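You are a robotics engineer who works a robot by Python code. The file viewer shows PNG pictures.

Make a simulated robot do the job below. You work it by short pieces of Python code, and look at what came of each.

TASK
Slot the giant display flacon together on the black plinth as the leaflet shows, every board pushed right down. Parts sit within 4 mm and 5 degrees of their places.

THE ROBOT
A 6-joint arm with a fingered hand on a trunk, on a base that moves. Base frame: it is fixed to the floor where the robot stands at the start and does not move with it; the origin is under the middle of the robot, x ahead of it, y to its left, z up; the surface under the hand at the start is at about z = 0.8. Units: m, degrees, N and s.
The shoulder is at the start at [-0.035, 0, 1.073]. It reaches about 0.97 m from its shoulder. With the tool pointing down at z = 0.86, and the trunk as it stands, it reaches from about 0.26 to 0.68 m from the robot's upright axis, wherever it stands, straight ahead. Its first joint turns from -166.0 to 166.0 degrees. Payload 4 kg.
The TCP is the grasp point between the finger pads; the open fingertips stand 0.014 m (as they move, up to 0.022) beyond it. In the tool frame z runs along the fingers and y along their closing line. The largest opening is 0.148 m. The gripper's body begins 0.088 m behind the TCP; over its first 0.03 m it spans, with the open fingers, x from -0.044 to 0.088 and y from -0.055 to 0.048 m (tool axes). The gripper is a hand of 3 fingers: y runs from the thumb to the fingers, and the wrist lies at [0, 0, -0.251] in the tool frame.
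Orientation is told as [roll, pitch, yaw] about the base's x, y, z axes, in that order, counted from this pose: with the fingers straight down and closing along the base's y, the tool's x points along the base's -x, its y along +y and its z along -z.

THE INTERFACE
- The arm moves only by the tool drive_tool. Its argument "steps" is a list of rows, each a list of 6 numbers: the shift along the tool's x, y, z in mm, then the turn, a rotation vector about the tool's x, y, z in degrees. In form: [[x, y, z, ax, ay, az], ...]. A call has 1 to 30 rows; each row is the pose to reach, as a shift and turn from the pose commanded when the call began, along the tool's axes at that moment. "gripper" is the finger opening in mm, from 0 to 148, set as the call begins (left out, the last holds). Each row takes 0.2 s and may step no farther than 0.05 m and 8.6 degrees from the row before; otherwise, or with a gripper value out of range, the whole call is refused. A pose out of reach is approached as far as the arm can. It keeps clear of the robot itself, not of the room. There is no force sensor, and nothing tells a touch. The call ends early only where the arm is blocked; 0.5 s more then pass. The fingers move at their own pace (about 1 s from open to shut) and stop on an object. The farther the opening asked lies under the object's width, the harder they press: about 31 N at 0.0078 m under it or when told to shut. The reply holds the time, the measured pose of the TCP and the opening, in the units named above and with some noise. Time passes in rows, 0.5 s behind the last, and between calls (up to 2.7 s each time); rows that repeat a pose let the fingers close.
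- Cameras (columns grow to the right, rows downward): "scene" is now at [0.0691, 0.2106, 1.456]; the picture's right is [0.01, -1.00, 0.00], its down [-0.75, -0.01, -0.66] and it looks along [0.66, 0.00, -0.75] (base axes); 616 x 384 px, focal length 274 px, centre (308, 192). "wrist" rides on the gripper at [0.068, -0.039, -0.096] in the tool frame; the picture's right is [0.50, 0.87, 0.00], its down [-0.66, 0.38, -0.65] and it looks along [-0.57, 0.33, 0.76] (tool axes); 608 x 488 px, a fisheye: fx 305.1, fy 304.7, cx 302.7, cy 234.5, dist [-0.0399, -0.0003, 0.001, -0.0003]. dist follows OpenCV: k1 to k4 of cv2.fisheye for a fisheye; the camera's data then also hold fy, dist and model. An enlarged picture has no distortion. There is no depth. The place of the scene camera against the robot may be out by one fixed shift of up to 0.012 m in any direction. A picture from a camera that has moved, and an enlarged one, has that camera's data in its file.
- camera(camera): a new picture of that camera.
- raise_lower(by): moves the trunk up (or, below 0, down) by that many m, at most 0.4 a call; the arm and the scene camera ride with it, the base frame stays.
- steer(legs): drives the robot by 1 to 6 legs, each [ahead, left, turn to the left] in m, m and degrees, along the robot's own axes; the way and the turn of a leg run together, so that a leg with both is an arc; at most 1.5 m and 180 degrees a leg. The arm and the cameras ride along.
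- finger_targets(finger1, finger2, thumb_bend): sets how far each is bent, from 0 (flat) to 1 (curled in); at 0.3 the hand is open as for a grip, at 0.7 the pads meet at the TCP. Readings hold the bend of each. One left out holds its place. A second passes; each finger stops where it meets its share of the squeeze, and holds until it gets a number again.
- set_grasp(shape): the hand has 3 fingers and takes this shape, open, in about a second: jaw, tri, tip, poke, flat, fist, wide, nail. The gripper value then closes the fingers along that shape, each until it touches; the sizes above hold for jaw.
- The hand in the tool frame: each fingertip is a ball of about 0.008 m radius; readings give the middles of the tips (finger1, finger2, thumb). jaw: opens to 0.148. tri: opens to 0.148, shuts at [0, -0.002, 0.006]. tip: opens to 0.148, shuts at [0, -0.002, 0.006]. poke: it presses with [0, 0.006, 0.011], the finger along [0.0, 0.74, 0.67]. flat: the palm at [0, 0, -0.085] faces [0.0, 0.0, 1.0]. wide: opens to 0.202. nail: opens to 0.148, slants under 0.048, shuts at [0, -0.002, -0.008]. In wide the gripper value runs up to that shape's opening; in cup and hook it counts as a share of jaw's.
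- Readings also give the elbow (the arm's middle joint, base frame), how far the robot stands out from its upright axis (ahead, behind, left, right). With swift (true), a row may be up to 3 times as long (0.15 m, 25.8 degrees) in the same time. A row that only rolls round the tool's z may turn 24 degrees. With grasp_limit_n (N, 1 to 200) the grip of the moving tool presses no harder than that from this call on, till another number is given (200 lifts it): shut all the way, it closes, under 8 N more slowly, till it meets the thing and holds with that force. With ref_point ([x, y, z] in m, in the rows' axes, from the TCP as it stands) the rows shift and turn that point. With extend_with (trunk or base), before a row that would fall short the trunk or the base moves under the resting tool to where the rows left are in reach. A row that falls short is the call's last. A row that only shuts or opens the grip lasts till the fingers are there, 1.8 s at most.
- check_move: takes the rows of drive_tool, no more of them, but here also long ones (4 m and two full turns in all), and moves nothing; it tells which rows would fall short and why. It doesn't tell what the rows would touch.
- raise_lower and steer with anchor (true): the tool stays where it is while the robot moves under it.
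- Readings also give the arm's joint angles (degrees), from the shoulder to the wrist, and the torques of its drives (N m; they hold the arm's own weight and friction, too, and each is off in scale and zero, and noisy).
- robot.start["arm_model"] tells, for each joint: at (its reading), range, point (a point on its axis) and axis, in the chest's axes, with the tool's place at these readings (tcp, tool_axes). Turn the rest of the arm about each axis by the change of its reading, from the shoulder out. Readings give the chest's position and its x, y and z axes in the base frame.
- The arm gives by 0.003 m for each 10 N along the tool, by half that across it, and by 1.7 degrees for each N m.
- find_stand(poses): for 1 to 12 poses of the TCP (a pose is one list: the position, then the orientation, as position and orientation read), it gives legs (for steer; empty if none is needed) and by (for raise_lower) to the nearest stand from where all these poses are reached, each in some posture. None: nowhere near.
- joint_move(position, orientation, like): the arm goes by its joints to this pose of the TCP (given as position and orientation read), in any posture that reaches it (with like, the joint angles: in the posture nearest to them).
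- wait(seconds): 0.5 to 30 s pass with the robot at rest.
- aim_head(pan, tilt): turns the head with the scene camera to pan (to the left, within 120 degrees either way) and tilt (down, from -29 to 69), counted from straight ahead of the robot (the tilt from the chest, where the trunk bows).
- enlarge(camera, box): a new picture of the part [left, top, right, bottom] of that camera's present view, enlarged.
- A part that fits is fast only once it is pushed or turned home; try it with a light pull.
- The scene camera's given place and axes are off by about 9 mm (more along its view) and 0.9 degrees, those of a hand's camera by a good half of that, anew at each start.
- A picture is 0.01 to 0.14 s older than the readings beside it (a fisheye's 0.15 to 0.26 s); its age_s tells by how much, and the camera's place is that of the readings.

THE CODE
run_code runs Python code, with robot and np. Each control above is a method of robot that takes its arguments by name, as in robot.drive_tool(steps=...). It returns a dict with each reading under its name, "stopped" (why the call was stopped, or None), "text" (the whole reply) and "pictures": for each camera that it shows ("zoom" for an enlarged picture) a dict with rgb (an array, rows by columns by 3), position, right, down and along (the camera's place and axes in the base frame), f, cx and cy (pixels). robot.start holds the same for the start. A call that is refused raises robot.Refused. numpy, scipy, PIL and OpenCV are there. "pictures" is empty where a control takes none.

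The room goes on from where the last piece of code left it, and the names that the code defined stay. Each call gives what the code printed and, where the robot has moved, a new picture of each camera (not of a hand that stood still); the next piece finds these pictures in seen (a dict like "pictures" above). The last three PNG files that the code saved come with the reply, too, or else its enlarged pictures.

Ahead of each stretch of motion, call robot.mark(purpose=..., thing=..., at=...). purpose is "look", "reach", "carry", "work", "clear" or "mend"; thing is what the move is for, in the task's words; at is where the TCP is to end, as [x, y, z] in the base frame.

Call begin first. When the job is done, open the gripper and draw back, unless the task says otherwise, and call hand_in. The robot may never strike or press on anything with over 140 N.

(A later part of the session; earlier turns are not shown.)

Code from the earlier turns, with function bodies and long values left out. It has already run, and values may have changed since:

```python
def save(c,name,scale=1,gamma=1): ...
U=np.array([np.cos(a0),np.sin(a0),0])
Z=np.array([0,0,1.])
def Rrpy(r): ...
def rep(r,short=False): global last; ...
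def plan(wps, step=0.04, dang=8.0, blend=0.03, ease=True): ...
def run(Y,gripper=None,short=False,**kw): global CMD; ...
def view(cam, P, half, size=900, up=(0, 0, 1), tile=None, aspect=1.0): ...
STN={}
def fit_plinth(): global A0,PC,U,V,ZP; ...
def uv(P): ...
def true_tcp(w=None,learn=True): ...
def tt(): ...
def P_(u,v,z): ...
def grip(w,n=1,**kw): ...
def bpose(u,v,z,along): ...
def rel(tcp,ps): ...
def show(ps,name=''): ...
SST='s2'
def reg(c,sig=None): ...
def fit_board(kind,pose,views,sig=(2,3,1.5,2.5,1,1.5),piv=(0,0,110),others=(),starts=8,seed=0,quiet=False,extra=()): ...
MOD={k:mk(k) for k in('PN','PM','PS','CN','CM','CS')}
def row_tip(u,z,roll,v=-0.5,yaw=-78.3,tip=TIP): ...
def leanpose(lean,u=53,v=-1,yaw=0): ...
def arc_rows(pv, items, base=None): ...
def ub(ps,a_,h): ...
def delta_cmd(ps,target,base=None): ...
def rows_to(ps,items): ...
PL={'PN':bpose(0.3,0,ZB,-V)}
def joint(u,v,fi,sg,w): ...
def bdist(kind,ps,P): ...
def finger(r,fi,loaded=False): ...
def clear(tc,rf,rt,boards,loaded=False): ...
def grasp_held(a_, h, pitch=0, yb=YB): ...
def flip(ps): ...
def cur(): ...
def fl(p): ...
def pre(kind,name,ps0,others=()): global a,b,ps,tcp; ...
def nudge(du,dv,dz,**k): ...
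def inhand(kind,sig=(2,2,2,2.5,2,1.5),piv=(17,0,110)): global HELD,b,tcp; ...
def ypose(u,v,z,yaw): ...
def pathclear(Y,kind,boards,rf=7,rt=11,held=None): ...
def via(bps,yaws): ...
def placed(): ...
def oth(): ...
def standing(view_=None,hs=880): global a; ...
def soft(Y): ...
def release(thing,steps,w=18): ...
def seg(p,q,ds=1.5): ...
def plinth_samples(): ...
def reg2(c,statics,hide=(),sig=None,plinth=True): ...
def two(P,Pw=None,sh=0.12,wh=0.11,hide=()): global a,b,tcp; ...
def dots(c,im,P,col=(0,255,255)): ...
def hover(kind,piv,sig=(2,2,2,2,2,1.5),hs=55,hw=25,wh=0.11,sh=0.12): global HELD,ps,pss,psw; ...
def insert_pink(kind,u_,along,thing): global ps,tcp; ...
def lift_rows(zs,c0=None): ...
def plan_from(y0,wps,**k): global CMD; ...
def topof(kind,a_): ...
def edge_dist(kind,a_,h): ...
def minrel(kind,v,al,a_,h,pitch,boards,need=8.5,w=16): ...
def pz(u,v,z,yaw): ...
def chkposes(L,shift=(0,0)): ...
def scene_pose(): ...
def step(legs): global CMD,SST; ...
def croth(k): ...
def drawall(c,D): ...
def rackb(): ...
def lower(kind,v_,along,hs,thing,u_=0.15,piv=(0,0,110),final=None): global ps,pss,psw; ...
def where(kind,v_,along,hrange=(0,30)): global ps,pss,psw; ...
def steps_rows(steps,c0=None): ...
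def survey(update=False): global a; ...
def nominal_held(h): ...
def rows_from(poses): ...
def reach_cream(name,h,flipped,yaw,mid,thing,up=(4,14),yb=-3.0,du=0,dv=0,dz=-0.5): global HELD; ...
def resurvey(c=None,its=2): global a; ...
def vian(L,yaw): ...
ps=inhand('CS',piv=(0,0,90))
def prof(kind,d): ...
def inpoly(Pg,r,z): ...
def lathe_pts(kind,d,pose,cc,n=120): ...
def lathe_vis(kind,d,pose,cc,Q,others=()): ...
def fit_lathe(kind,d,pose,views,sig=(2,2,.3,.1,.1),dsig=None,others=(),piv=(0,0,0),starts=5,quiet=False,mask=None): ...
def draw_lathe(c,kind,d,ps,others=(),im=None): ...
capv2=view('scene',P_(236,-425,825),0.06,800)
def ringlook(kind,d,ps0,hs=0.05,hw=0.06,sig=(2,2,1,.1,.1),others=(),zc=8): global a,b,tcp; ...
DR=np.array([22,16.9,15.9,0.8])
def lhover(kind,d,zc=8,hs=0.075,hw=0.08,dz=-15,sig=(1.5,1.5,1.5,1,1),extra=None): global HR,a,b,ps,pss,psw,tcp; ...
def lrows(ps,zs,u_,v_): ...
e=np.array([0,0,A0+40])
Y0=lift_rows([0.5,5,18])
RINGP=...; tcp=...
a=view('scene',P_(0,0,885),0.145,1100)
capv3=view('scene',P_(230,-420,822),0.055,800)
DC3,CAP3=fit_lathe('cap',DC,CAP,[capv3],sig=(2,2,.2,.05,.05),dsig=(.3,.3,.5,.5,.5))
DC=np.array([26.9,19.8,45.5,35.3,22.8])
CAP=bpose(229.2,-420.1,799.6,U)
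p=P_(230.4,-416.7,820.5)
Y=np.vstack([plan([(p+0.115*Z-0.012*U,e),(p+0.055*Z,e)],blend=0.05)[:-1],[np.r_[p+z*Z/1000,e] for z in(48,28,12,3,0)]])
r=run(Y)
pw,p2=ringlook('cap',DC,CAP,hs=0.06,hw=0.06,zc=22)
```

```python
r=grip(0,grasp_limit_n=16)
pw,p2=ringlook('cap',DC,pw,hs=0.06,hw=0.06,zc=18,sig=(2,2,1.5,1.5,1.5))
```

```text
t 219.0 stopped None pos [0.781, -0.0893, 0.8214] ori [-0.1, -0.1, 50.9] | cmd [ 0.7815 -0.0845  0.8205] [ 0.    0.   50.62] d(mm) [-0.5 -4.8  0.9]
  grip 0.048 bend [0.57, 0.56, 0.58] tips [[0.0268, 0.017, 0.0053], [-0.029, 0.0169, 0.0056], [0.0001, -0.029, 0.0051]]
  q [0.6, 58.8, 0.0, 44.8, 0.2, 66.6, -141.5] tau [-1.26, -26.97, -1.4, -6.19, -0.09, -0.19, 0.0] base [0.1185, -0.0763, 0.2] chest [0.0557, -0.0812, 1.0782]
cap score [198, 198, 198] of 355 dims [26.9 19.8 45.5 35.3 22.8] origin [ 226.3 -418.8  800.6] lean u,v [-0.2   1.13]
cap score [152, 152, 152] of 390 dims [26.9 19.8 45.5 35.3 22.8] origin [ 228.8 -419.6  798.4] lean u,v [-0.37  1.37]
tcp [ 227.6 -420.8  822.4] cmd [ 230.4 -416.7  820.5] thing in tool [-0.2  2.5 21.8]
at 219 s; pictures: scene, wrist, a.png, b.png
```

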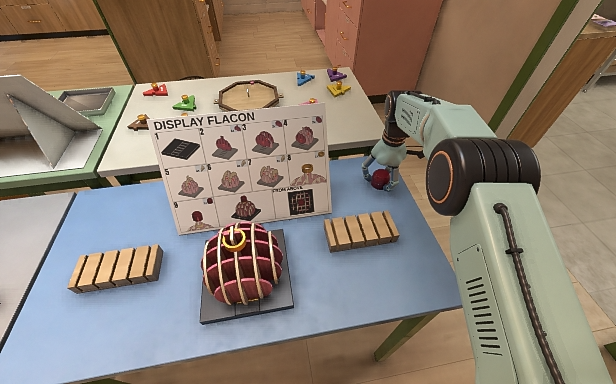

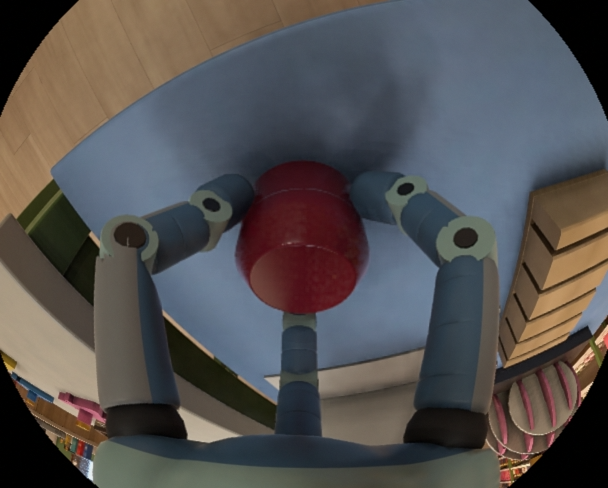

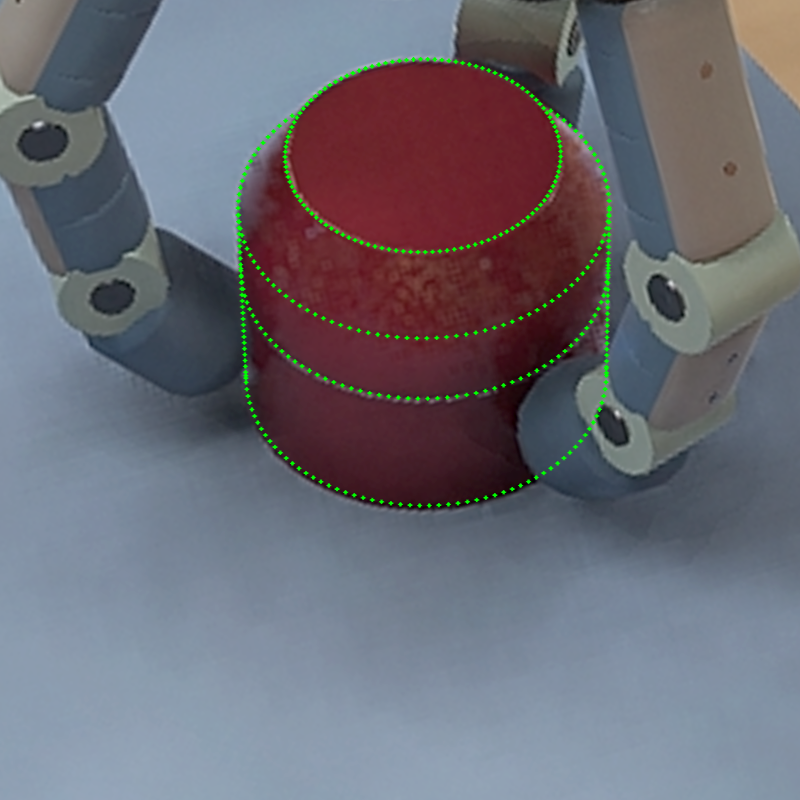

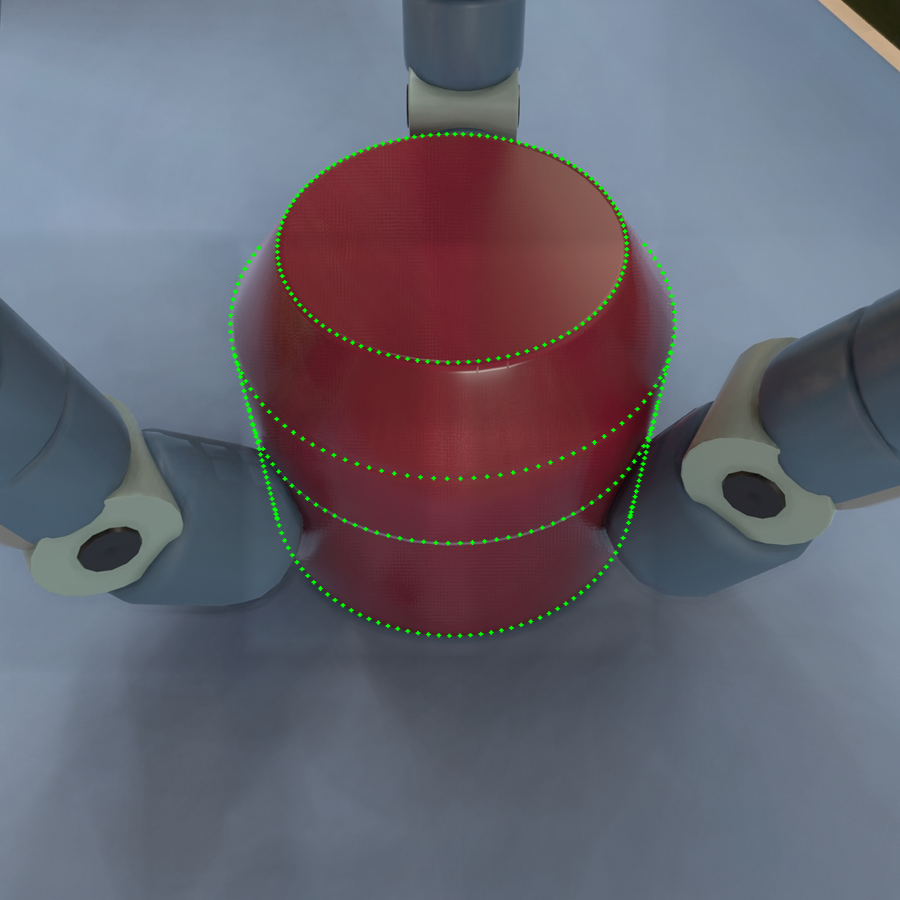

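```python
HR=rel(tcp,pw); R_=Rrpy(e); off=R_@HR[0]; p=P_(-0.2+0.8,-0.5+3.0,993)-off; print(uv(p))
Y0=lift_rows([1,6,20])
Y=np.vstack([Y0,soft(plan_from(Y0[-1],[(P_(218,-417,890),e),(P_(115,-335,965),e),(P_(10,-42,1034),e),(p,e)],blend=0.06,ease=False,step=0.042))])
pathclear(Y,None,placed(),32,32); print(np.round([uv(y[:3]) for y in Y]).tolist())
robot.mark(purpose='carry',thing='dark red cap',at=fl(p))
r=run(Y); rep(robot.wait(seconds=0.5),True)
lhover('cap',DC,zc=18,hs=0.085,hw=0.09,dz=-12)
```

```text
[   2.     0.5 1014.8]
clearance board/hand/lowest z: [(0, 340, 0), (0, 340, 0), (0, 340, 0), (0, 338, 0), (0, 317, 0), (0, 290, 0), (0, 263, 0), (0, 234, 0), (0, 203, 0), (0, 172, 0), (0, 142, 0), (0, 116, 0), (0, 96, 0), (0, 74, 0), (0, 46, 0), (0, 31, 0), (0, 24, 0), (0, 21, 0)]
[[230.0, -417.0, 822.0], [230.0, -417.0, 826.0], [230.0, -417.0, 840.0], [219.0, -415.0, 878.0], [195.0, -399.0, 905.0], [168.0, -378.0, 926.0], [142.0, -355.0, 946.0], [119.0, -327.0, 962.0], [101.0, -294.0, 974.0], [87.0, -257.0, 983.0], [74.0, -221.0, 992.0], [61.0, -184.0, 1001.0], [48.0, -147.0, 1009.0], [35.0, -111.0, 1018.0], [22.0, -74.0, 1026.0], [10.0, -36.0, 1028.0], [4.0, -10.0, 1019.0], [2.0, 0.0, 1015.0]]
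t 223.2 stopped None pos [0.4775, 0.2803, 1.017] ori [-0.1, -0.1, 50.9] | cmd [0.4801 0.2834 1.0148] [ 0.    0.   50.62] d(mm) [-2.6 -3.1  2.2]
  grip 0.0478 bend [0.57, 0.57, 0.58] tips [[0.0282, 0.0166, 0.0061], [-0.0288, 0.0175, 0.0064], [0.0001, -0.029, 0.0051]]
  q [-45.6, 20.5, 0.0, 89.1, -7.8, 63.7, -92.1] tau [-2.63, -18.58, -0.59, -5.9, 0.01, -0.28, 0.02] base [0.1185, -0.0763, 0.2] chest [0.0557, -0.0812, 1.0782]
t 223.7 stopped None pos [0.4777, 0.2802, 1.017] ori [-0.1, -0.1, 50.9] | cmd [0.4801 0.2834 1.0148] [ 0.    0.   50.62] d(mm) [-2.4 -3.2  2.2]
scene reg [ 0.48 -1.1   0.51  0.08  0.06 -0.06] score 1268 from 1250 of 2457
wrist reg [ 0.87 -0.56 -1.06  0.04 -0.03 -0.12] score 1126 from 342 of 2568
cap score [206, 206, 206] of 357 dims [26.9 19.8 45.5 35.3 22.8] origin [ -2.   -1.6 993.7] lean u,v [-0.04  0.88]
cap score [168, 168, 168] of 395 dims [26.9 19.8 45.5 35.3 22.8] origin [ -2.9  -1.5 994.6] lean u,v [0.38 0.89]
cap score [367, 367, 367] of 752 dims [26.9 19.8 45.5 35.3 22.8] origin [ -2.1  -1.4 993.6] lean u,v [0.17 0.62]
neck top centre [array([ -0.1,  -0.4, 984. ]), array([ -0.2,  -0.7, 984. ])] cmd [   2.     0.5 1014.8]
at 224 s; pictures: scene, wrist, a.png, b.png
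```

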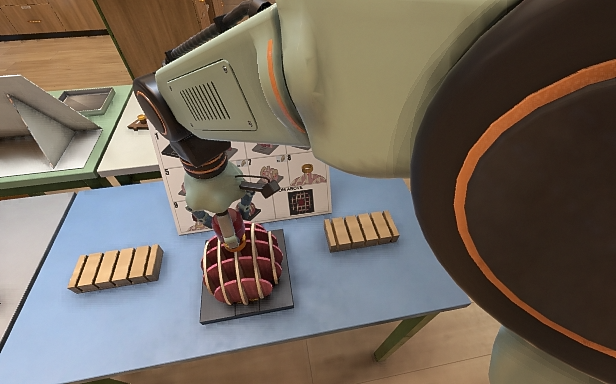

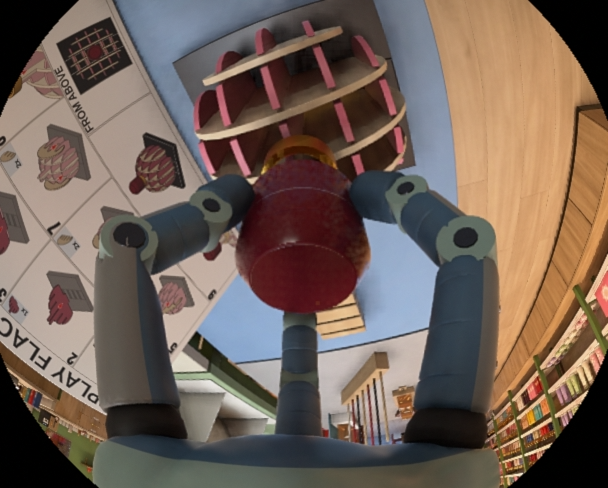

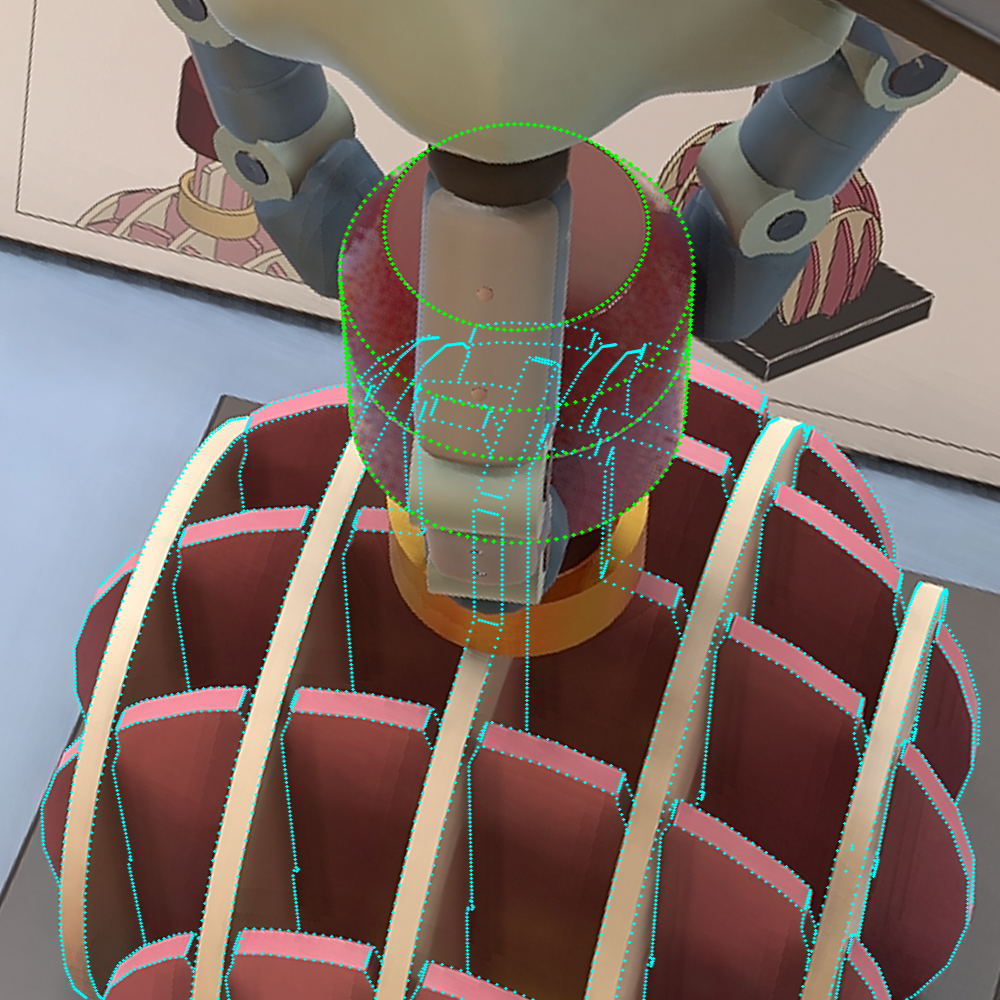

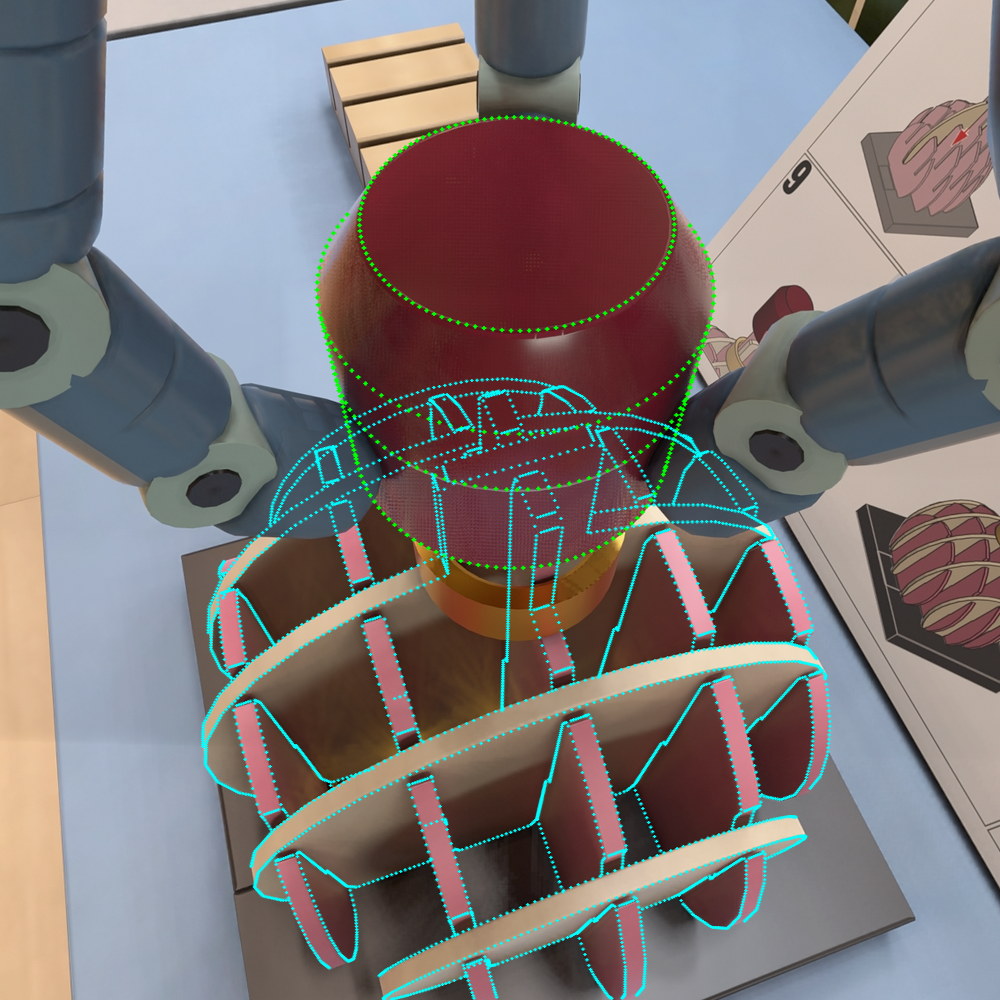

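```python
Y=lrows(ps,(992.5,990,987,984,981,977,972,967,964,962),-0.15,-0.45)
robot.mark(purpose='carry',thing='dark red cap',at=fl(Y[-1][:3]))
r=run(Y)
lhover('cap',DC,zc=18,hs=0.085,hw=0.09,dz=0,sig=(1,1,2.5,1,1))
```

```text
t 225.9 stopped None pos [0.4803, 0.2792, 0.987] ori [0.1, -0.5, 50.9] | cmd [0.4818 0.2844 0.9833] [ 0.37 -0.53 50.62] d(mm) [-1.5 -5.2  3.7]
  grip 0.0479 bend [0.57, 0.57, 0.58] tips [[0.0281, 0.017, 0.0059], [-0.0289, 0.0168, 0.0049], [0.0001, -0.029, 0.0051]]
  q [-44.8, 22.2, 0.0, 91.3, -7.6, 59.2, -92.6] tau [-2.94, -15.19, -0.8, -4.15, -0.11, -0.45, 0.03] base [0.1185, -0.0763, 0.2] chest [0.0554, -0.0814, 1.0783]
scene reg [ 0.52 -1.05  0.54  0.08  0.07 -0.07] score 1285 from 1277 of 2545
wrist reg [ 0.73  0.03 -1.22  0.12  0.01 -0.08] score 1029 from 618 of 2447
cap score [213, 213, 213] of 357 dims [26.9 19.8 45.5 35.3 22.8] origin [  0.4  -1.6 965.1] lean u,v [0.35 0.45]
cap score [159, 159, 159] of 398 dims [26.9 19.8 45.5 35.3 22.8] origin [ -0.7  -1.6 966.3] lean u,v [0.72 0.51]
cap score [353, 353, 353] of 753 dims [26.9 19.8 45.5 35.3 22.8] origin [  0.4  -1.4 964.9] lean u,v [0.45 0.44]
neck top centre [array([ -0.1,  -0.4, 984. ]), array([ -0.2,  -0.7, 984. ])] cmd [  3.9   1.2 983.3]
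at 226 s; pictures: scene, wrist, a.png, b.png
```

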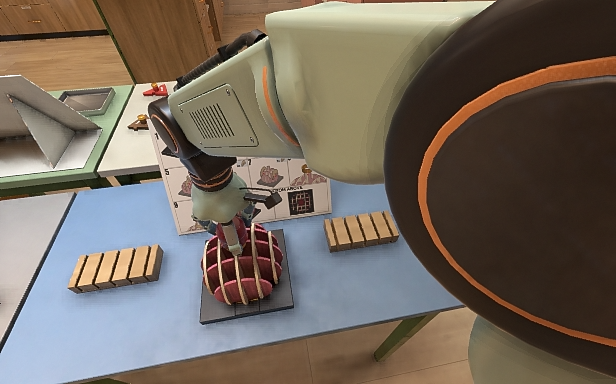

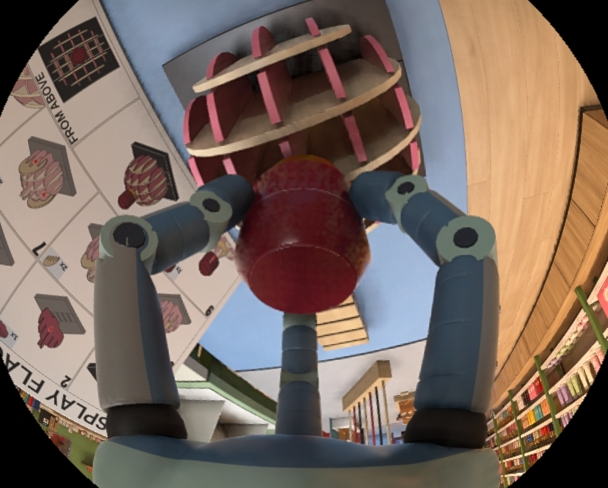

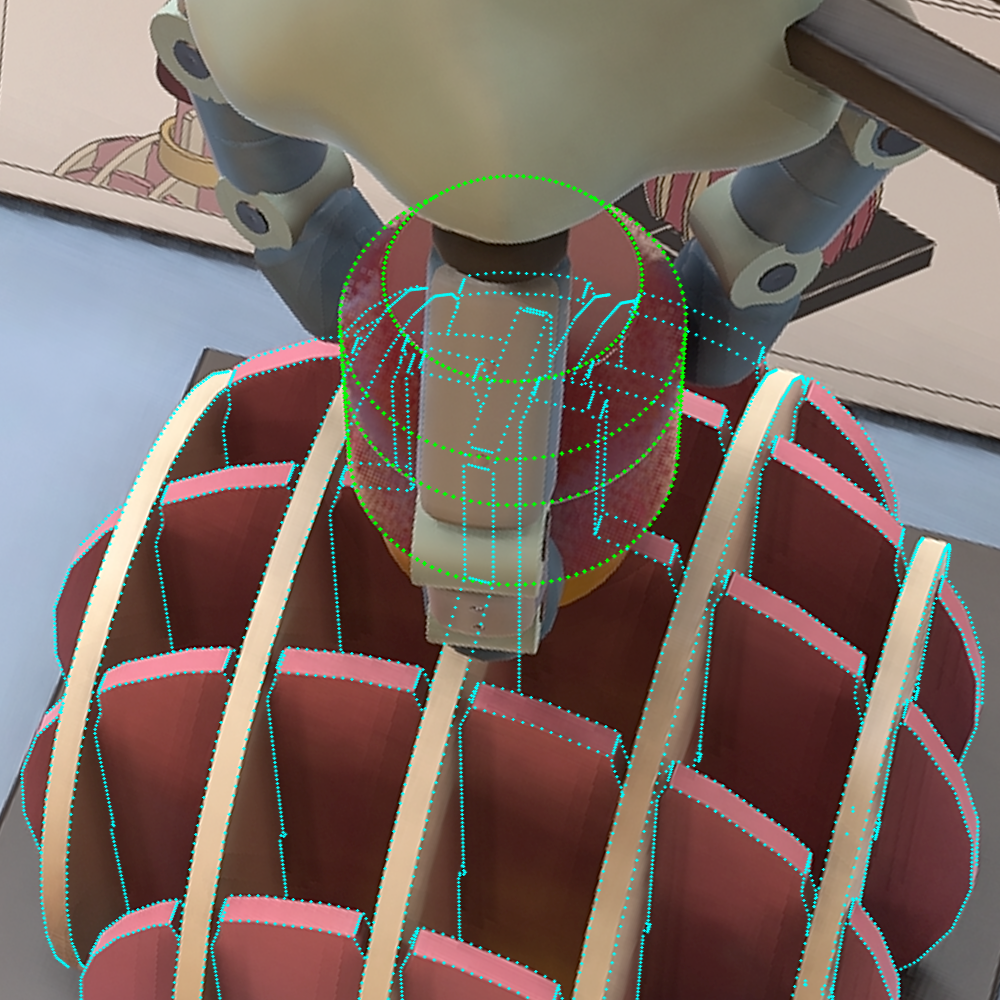

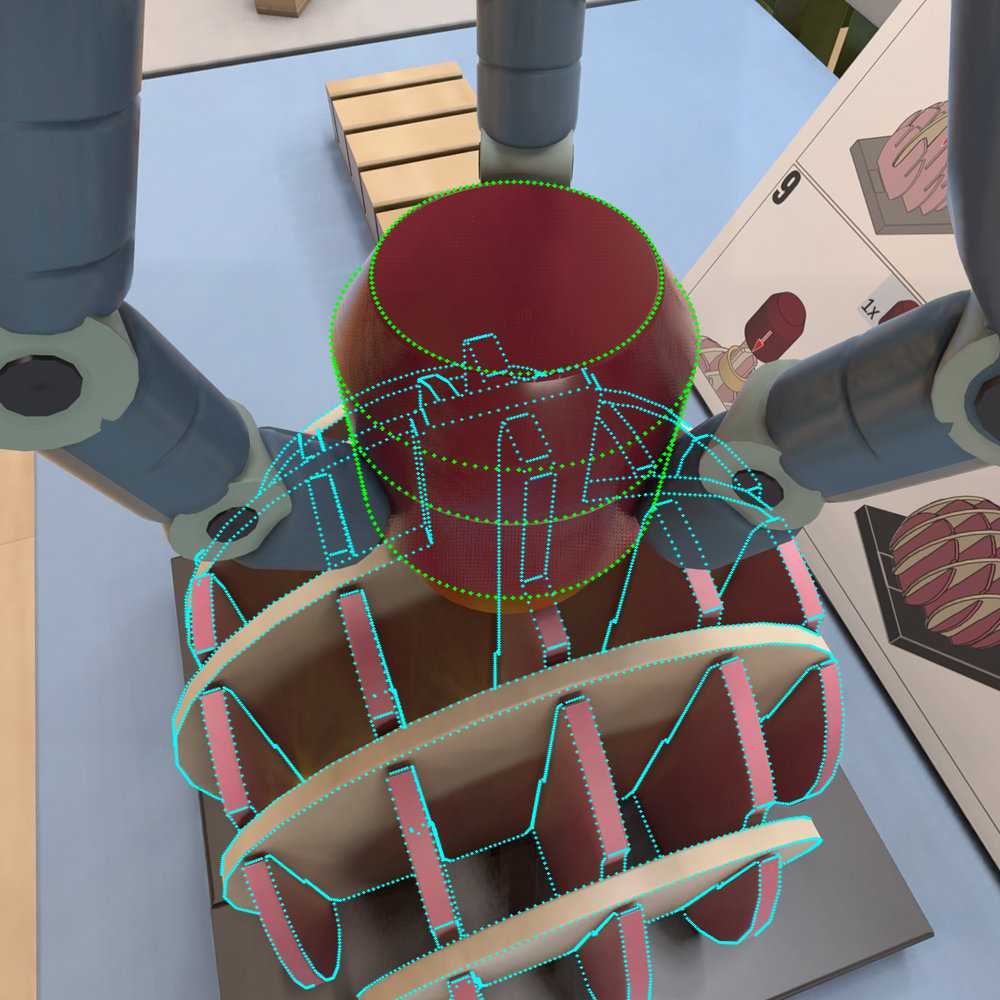

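```python
CAPP=ps
Y0=lift_rows([1.0,6,20])
Y=np.vstack([Y0,plan_from(Y0[-1],[(P_(3,0,1062),e),(P_(-70,-150,1085),e)],blend=0.025,ease=True)])
print(np.round([uv(y[:3]) for y in Y]).tolist())
robot.mark(purpose='clear',thing='dark red cap',at=fl(Y[-1][:3]))
r=run(Y,gripper=84)
a=view('scene',P_(0,0,905),0.15,1200); a['st']=SST; reg2(a,placed())
tcp=true_tcp(learn=False); b=view('wrist',P_(0,0,915),0.14,1200); b['st']=None; reg2(b,placed())
nom={'PN':(0,0),'PM4':(-34,0),'PM2':(34,0),'PS1':(68,0),'PS5':(-68,0),'CN':(0,0),'CMR':(0,-34),'CML':(0,34),'CSL':(0,68),'CSR':(0,-68)}
for k,p_ in PL.items():
    q=fit_board(k[:2],p_,[a,b],sig=(1,1,2,.8,.8,.8),piv=(0,0,50),others=[(MOD[j[:2]],x) for j,x in PL.items() if j!=k],starts=3,quiet=True); show(q,k+' nominal '+str(nom[k]))
_,RF=fit_lathe('ring',DR,RINGP,[a,b],sig=(.7,.7,1.5,1,1),piv=(0,0,8),others=oth())
_,CF=fit_lathe('cap',DC,CAPP,[a,b],sig=(1,1,2,1,1),piv=(0,0,20))
save(a,'a.png',gamma=.8); save(b,'b.png',gamma=.8)
```

```text
[[4.0, 1.0, 984.0], [4.0, 1.0, 989.0], [4.0, 1.0, 1003.0], [4.0, 1.0, 1023.0], [-0.0, -7.0, 1058.0], [-15.0, -38.0, 1068.0], [-31.0, -70.0, 1073.0], [-47.0, -103.0, 1078.0], [-63.0, -135.0, 1083.0], [-70.0, -150.0, 1085.0]]
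t 228.4 stopped None pos [0.4337, 0.1168, 1.0872] ori [-0.1, -0.3, 50.8] | cmd [0.4371 0.1222 1.085 ] [ 0.    0.   50.62] d(mm) [-3.4 -5.4  2.2]
  grip 0.0835 bend [0.47, 0.47, 0.47] tips [[0.0426, 0.0249, 0.0063], [-0.0428, 0.025, 0.0066], [-0.0005, -0.0501, 0.0058]]
  q [-33.4, -3.5, 0.0, 109.2, -5.8, 65.9, -105.4] tau [-2.78, -10.03, -1.11, -6.43, -0.08, -0.12, 0.12] base [0.1185, -0.0763, 0.2] chest [0.0556, -0.0812, 1.0782]
scene reg [ 0.5  -1.32  0.47  0.1   0.06 -0.05] score 1914 from 1900 of 3400
wrist reg [ 0.15 -0.22  0.13  0.12  0.02 -0.11] score 1642 from 1051 of 2863
PN nominal (0, 0) origin uvz [  0.3  -0.5 819.9] up leans (u,v deg) [-0.13 -0.13] yaw -89.37
PM4 nominal (-34, 0) origin uvz [-33.8  -0.4 820. ] up leans (u,v deg) [-0.13 -0.12] yaw -89.34
PM2 nominal (34, 0) origin uvz [ 34.    0.  820.1] up leans (u,v deg) [-0.   -0.24] yaw 90.67
PS1 nominal (68, 0) origin uvz [ 67.8  -0.2 819.7] up leans (u,v deg) [ 0.24 -0.07] yaw 90.76
PS5 nominal (-68, 0) origin uvz [-68.1  -0.6 820.1] up leans (u,v deg) [-0.09 -0.11] yaw -89.53
CN nominal (0, 0) origin uvz [ -0.1  -0.4 820.1] up leans (u,v deg) [ 0.18 -0.01] yaw 0.03
CMR nominal (0, -34) origin uvz [  0.4 -34.3 820.1] up leans (u,v deg) [-0.18 -0.09] yaw 0.07
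CML nominal (0, 34) origin uvz [ -0.2  33.4 820.1] up leans (u,v deg) [-0.27 -0.  ] yaw -179.75
CSL nominal (0, 68) origin uvz [ -0.6  67.3 820. ] up leans (u,v deg) [0.04 0.27] yaw -179.85
CSR nominal (0, -68) origin uvz [  0.8 -68.5 819.9] up leans (u,v deg) [0.19 0.04] yaw 0.3
ring score [132, 132, 132] of 676 dims [22.  16.9 15.9  0.8] origin [ -0.2  -0.9 948.4] lean u,v [0.35 0.18]
cap score [390, 390, 390] of 771 dims [26.9 19.8 45.5 35.3 22.8] origin [  0.5  -1.5 964.7] lean u,v [0.27 0.25]
at 228 s; pictures: scene, wrist, a.png, b.png
```

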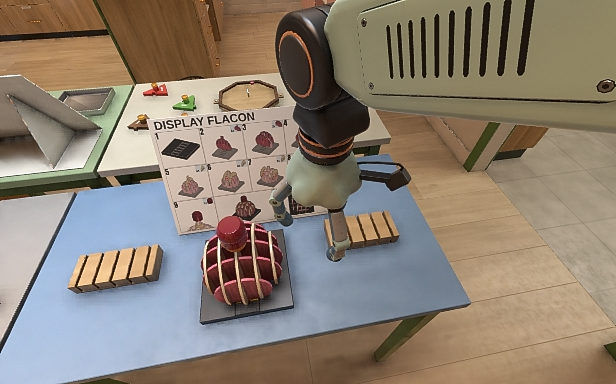

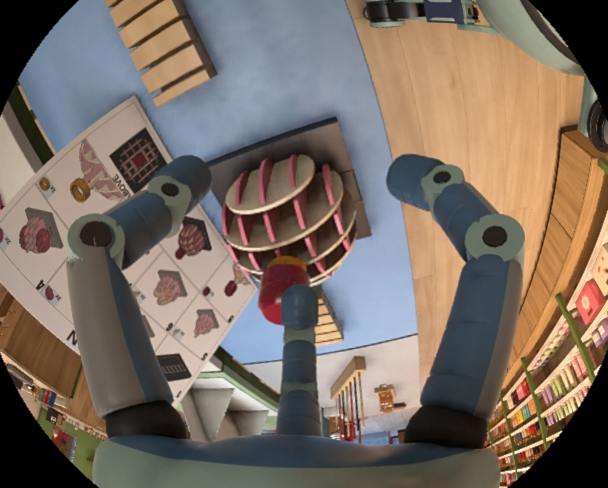

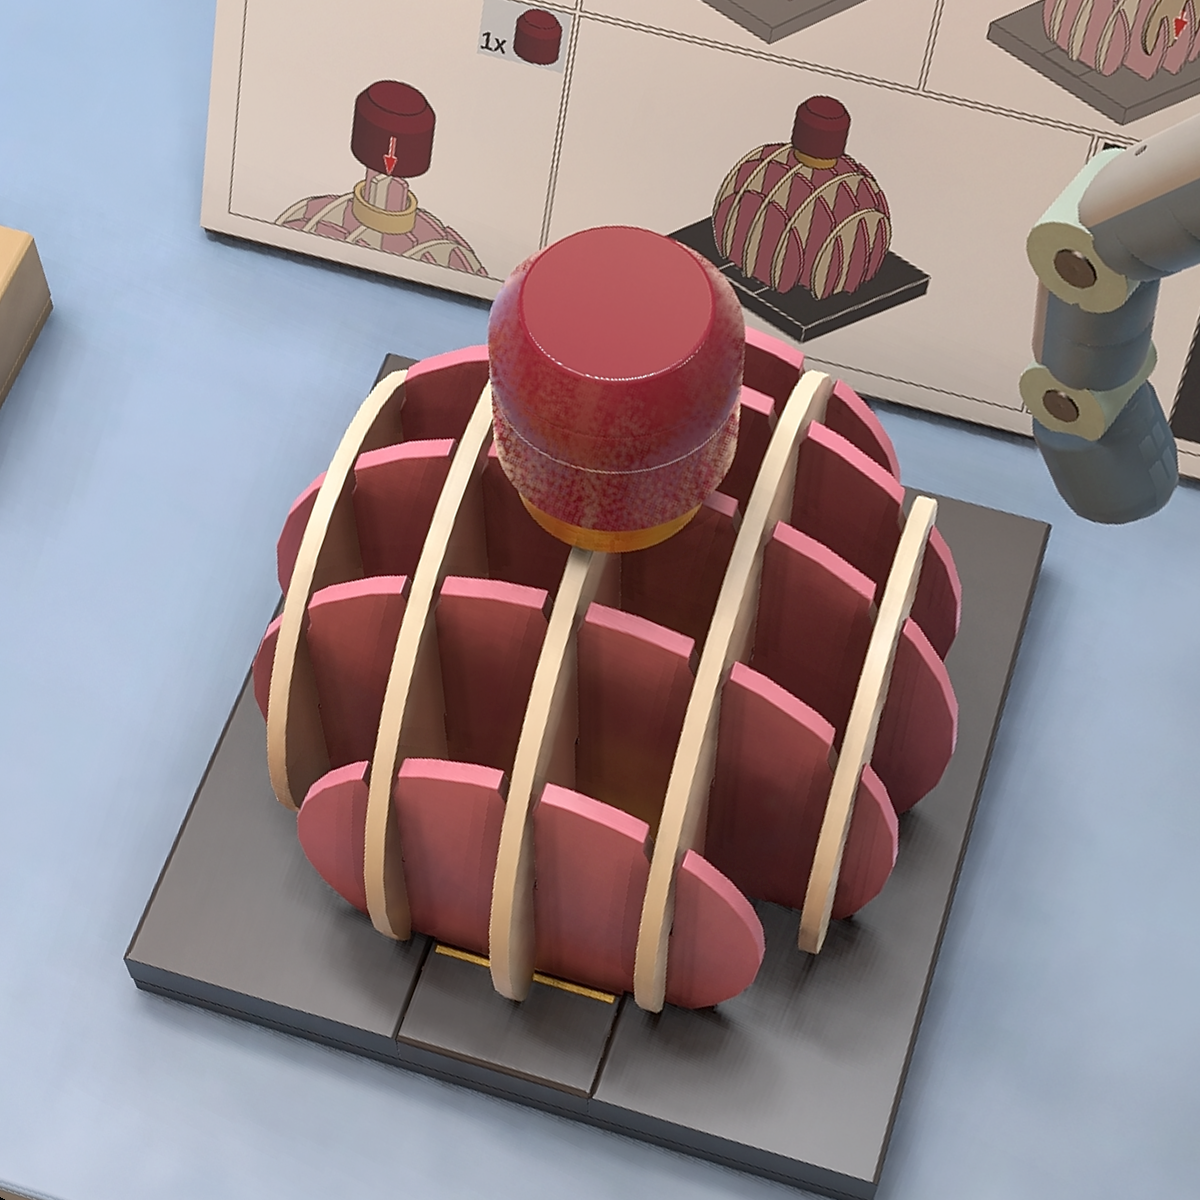

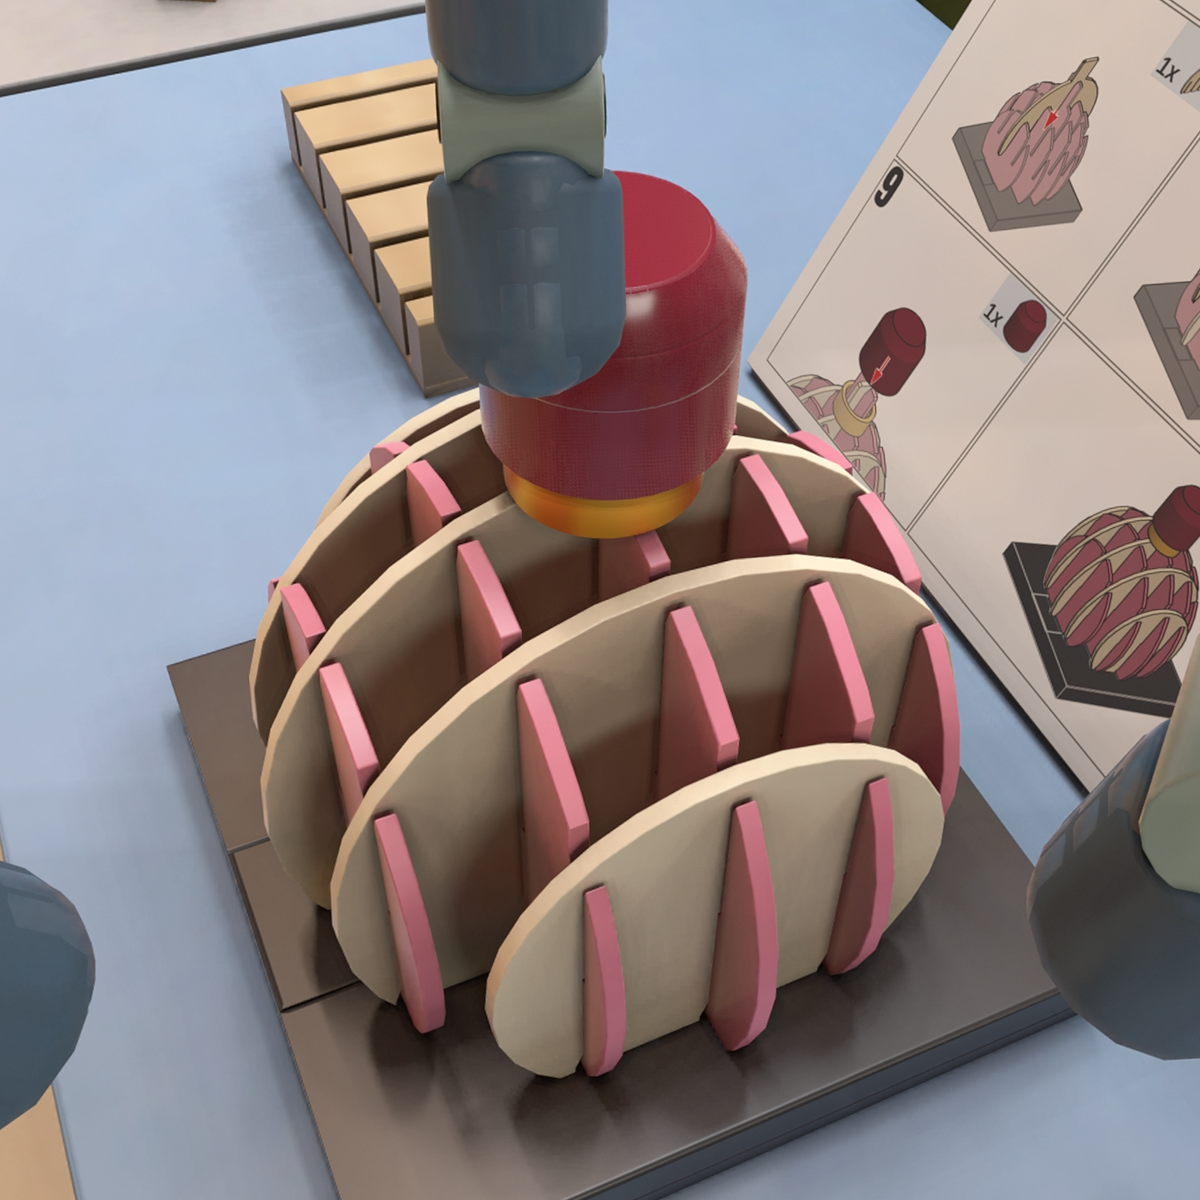

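Request:
hand_in()

```text
Handed in.
```

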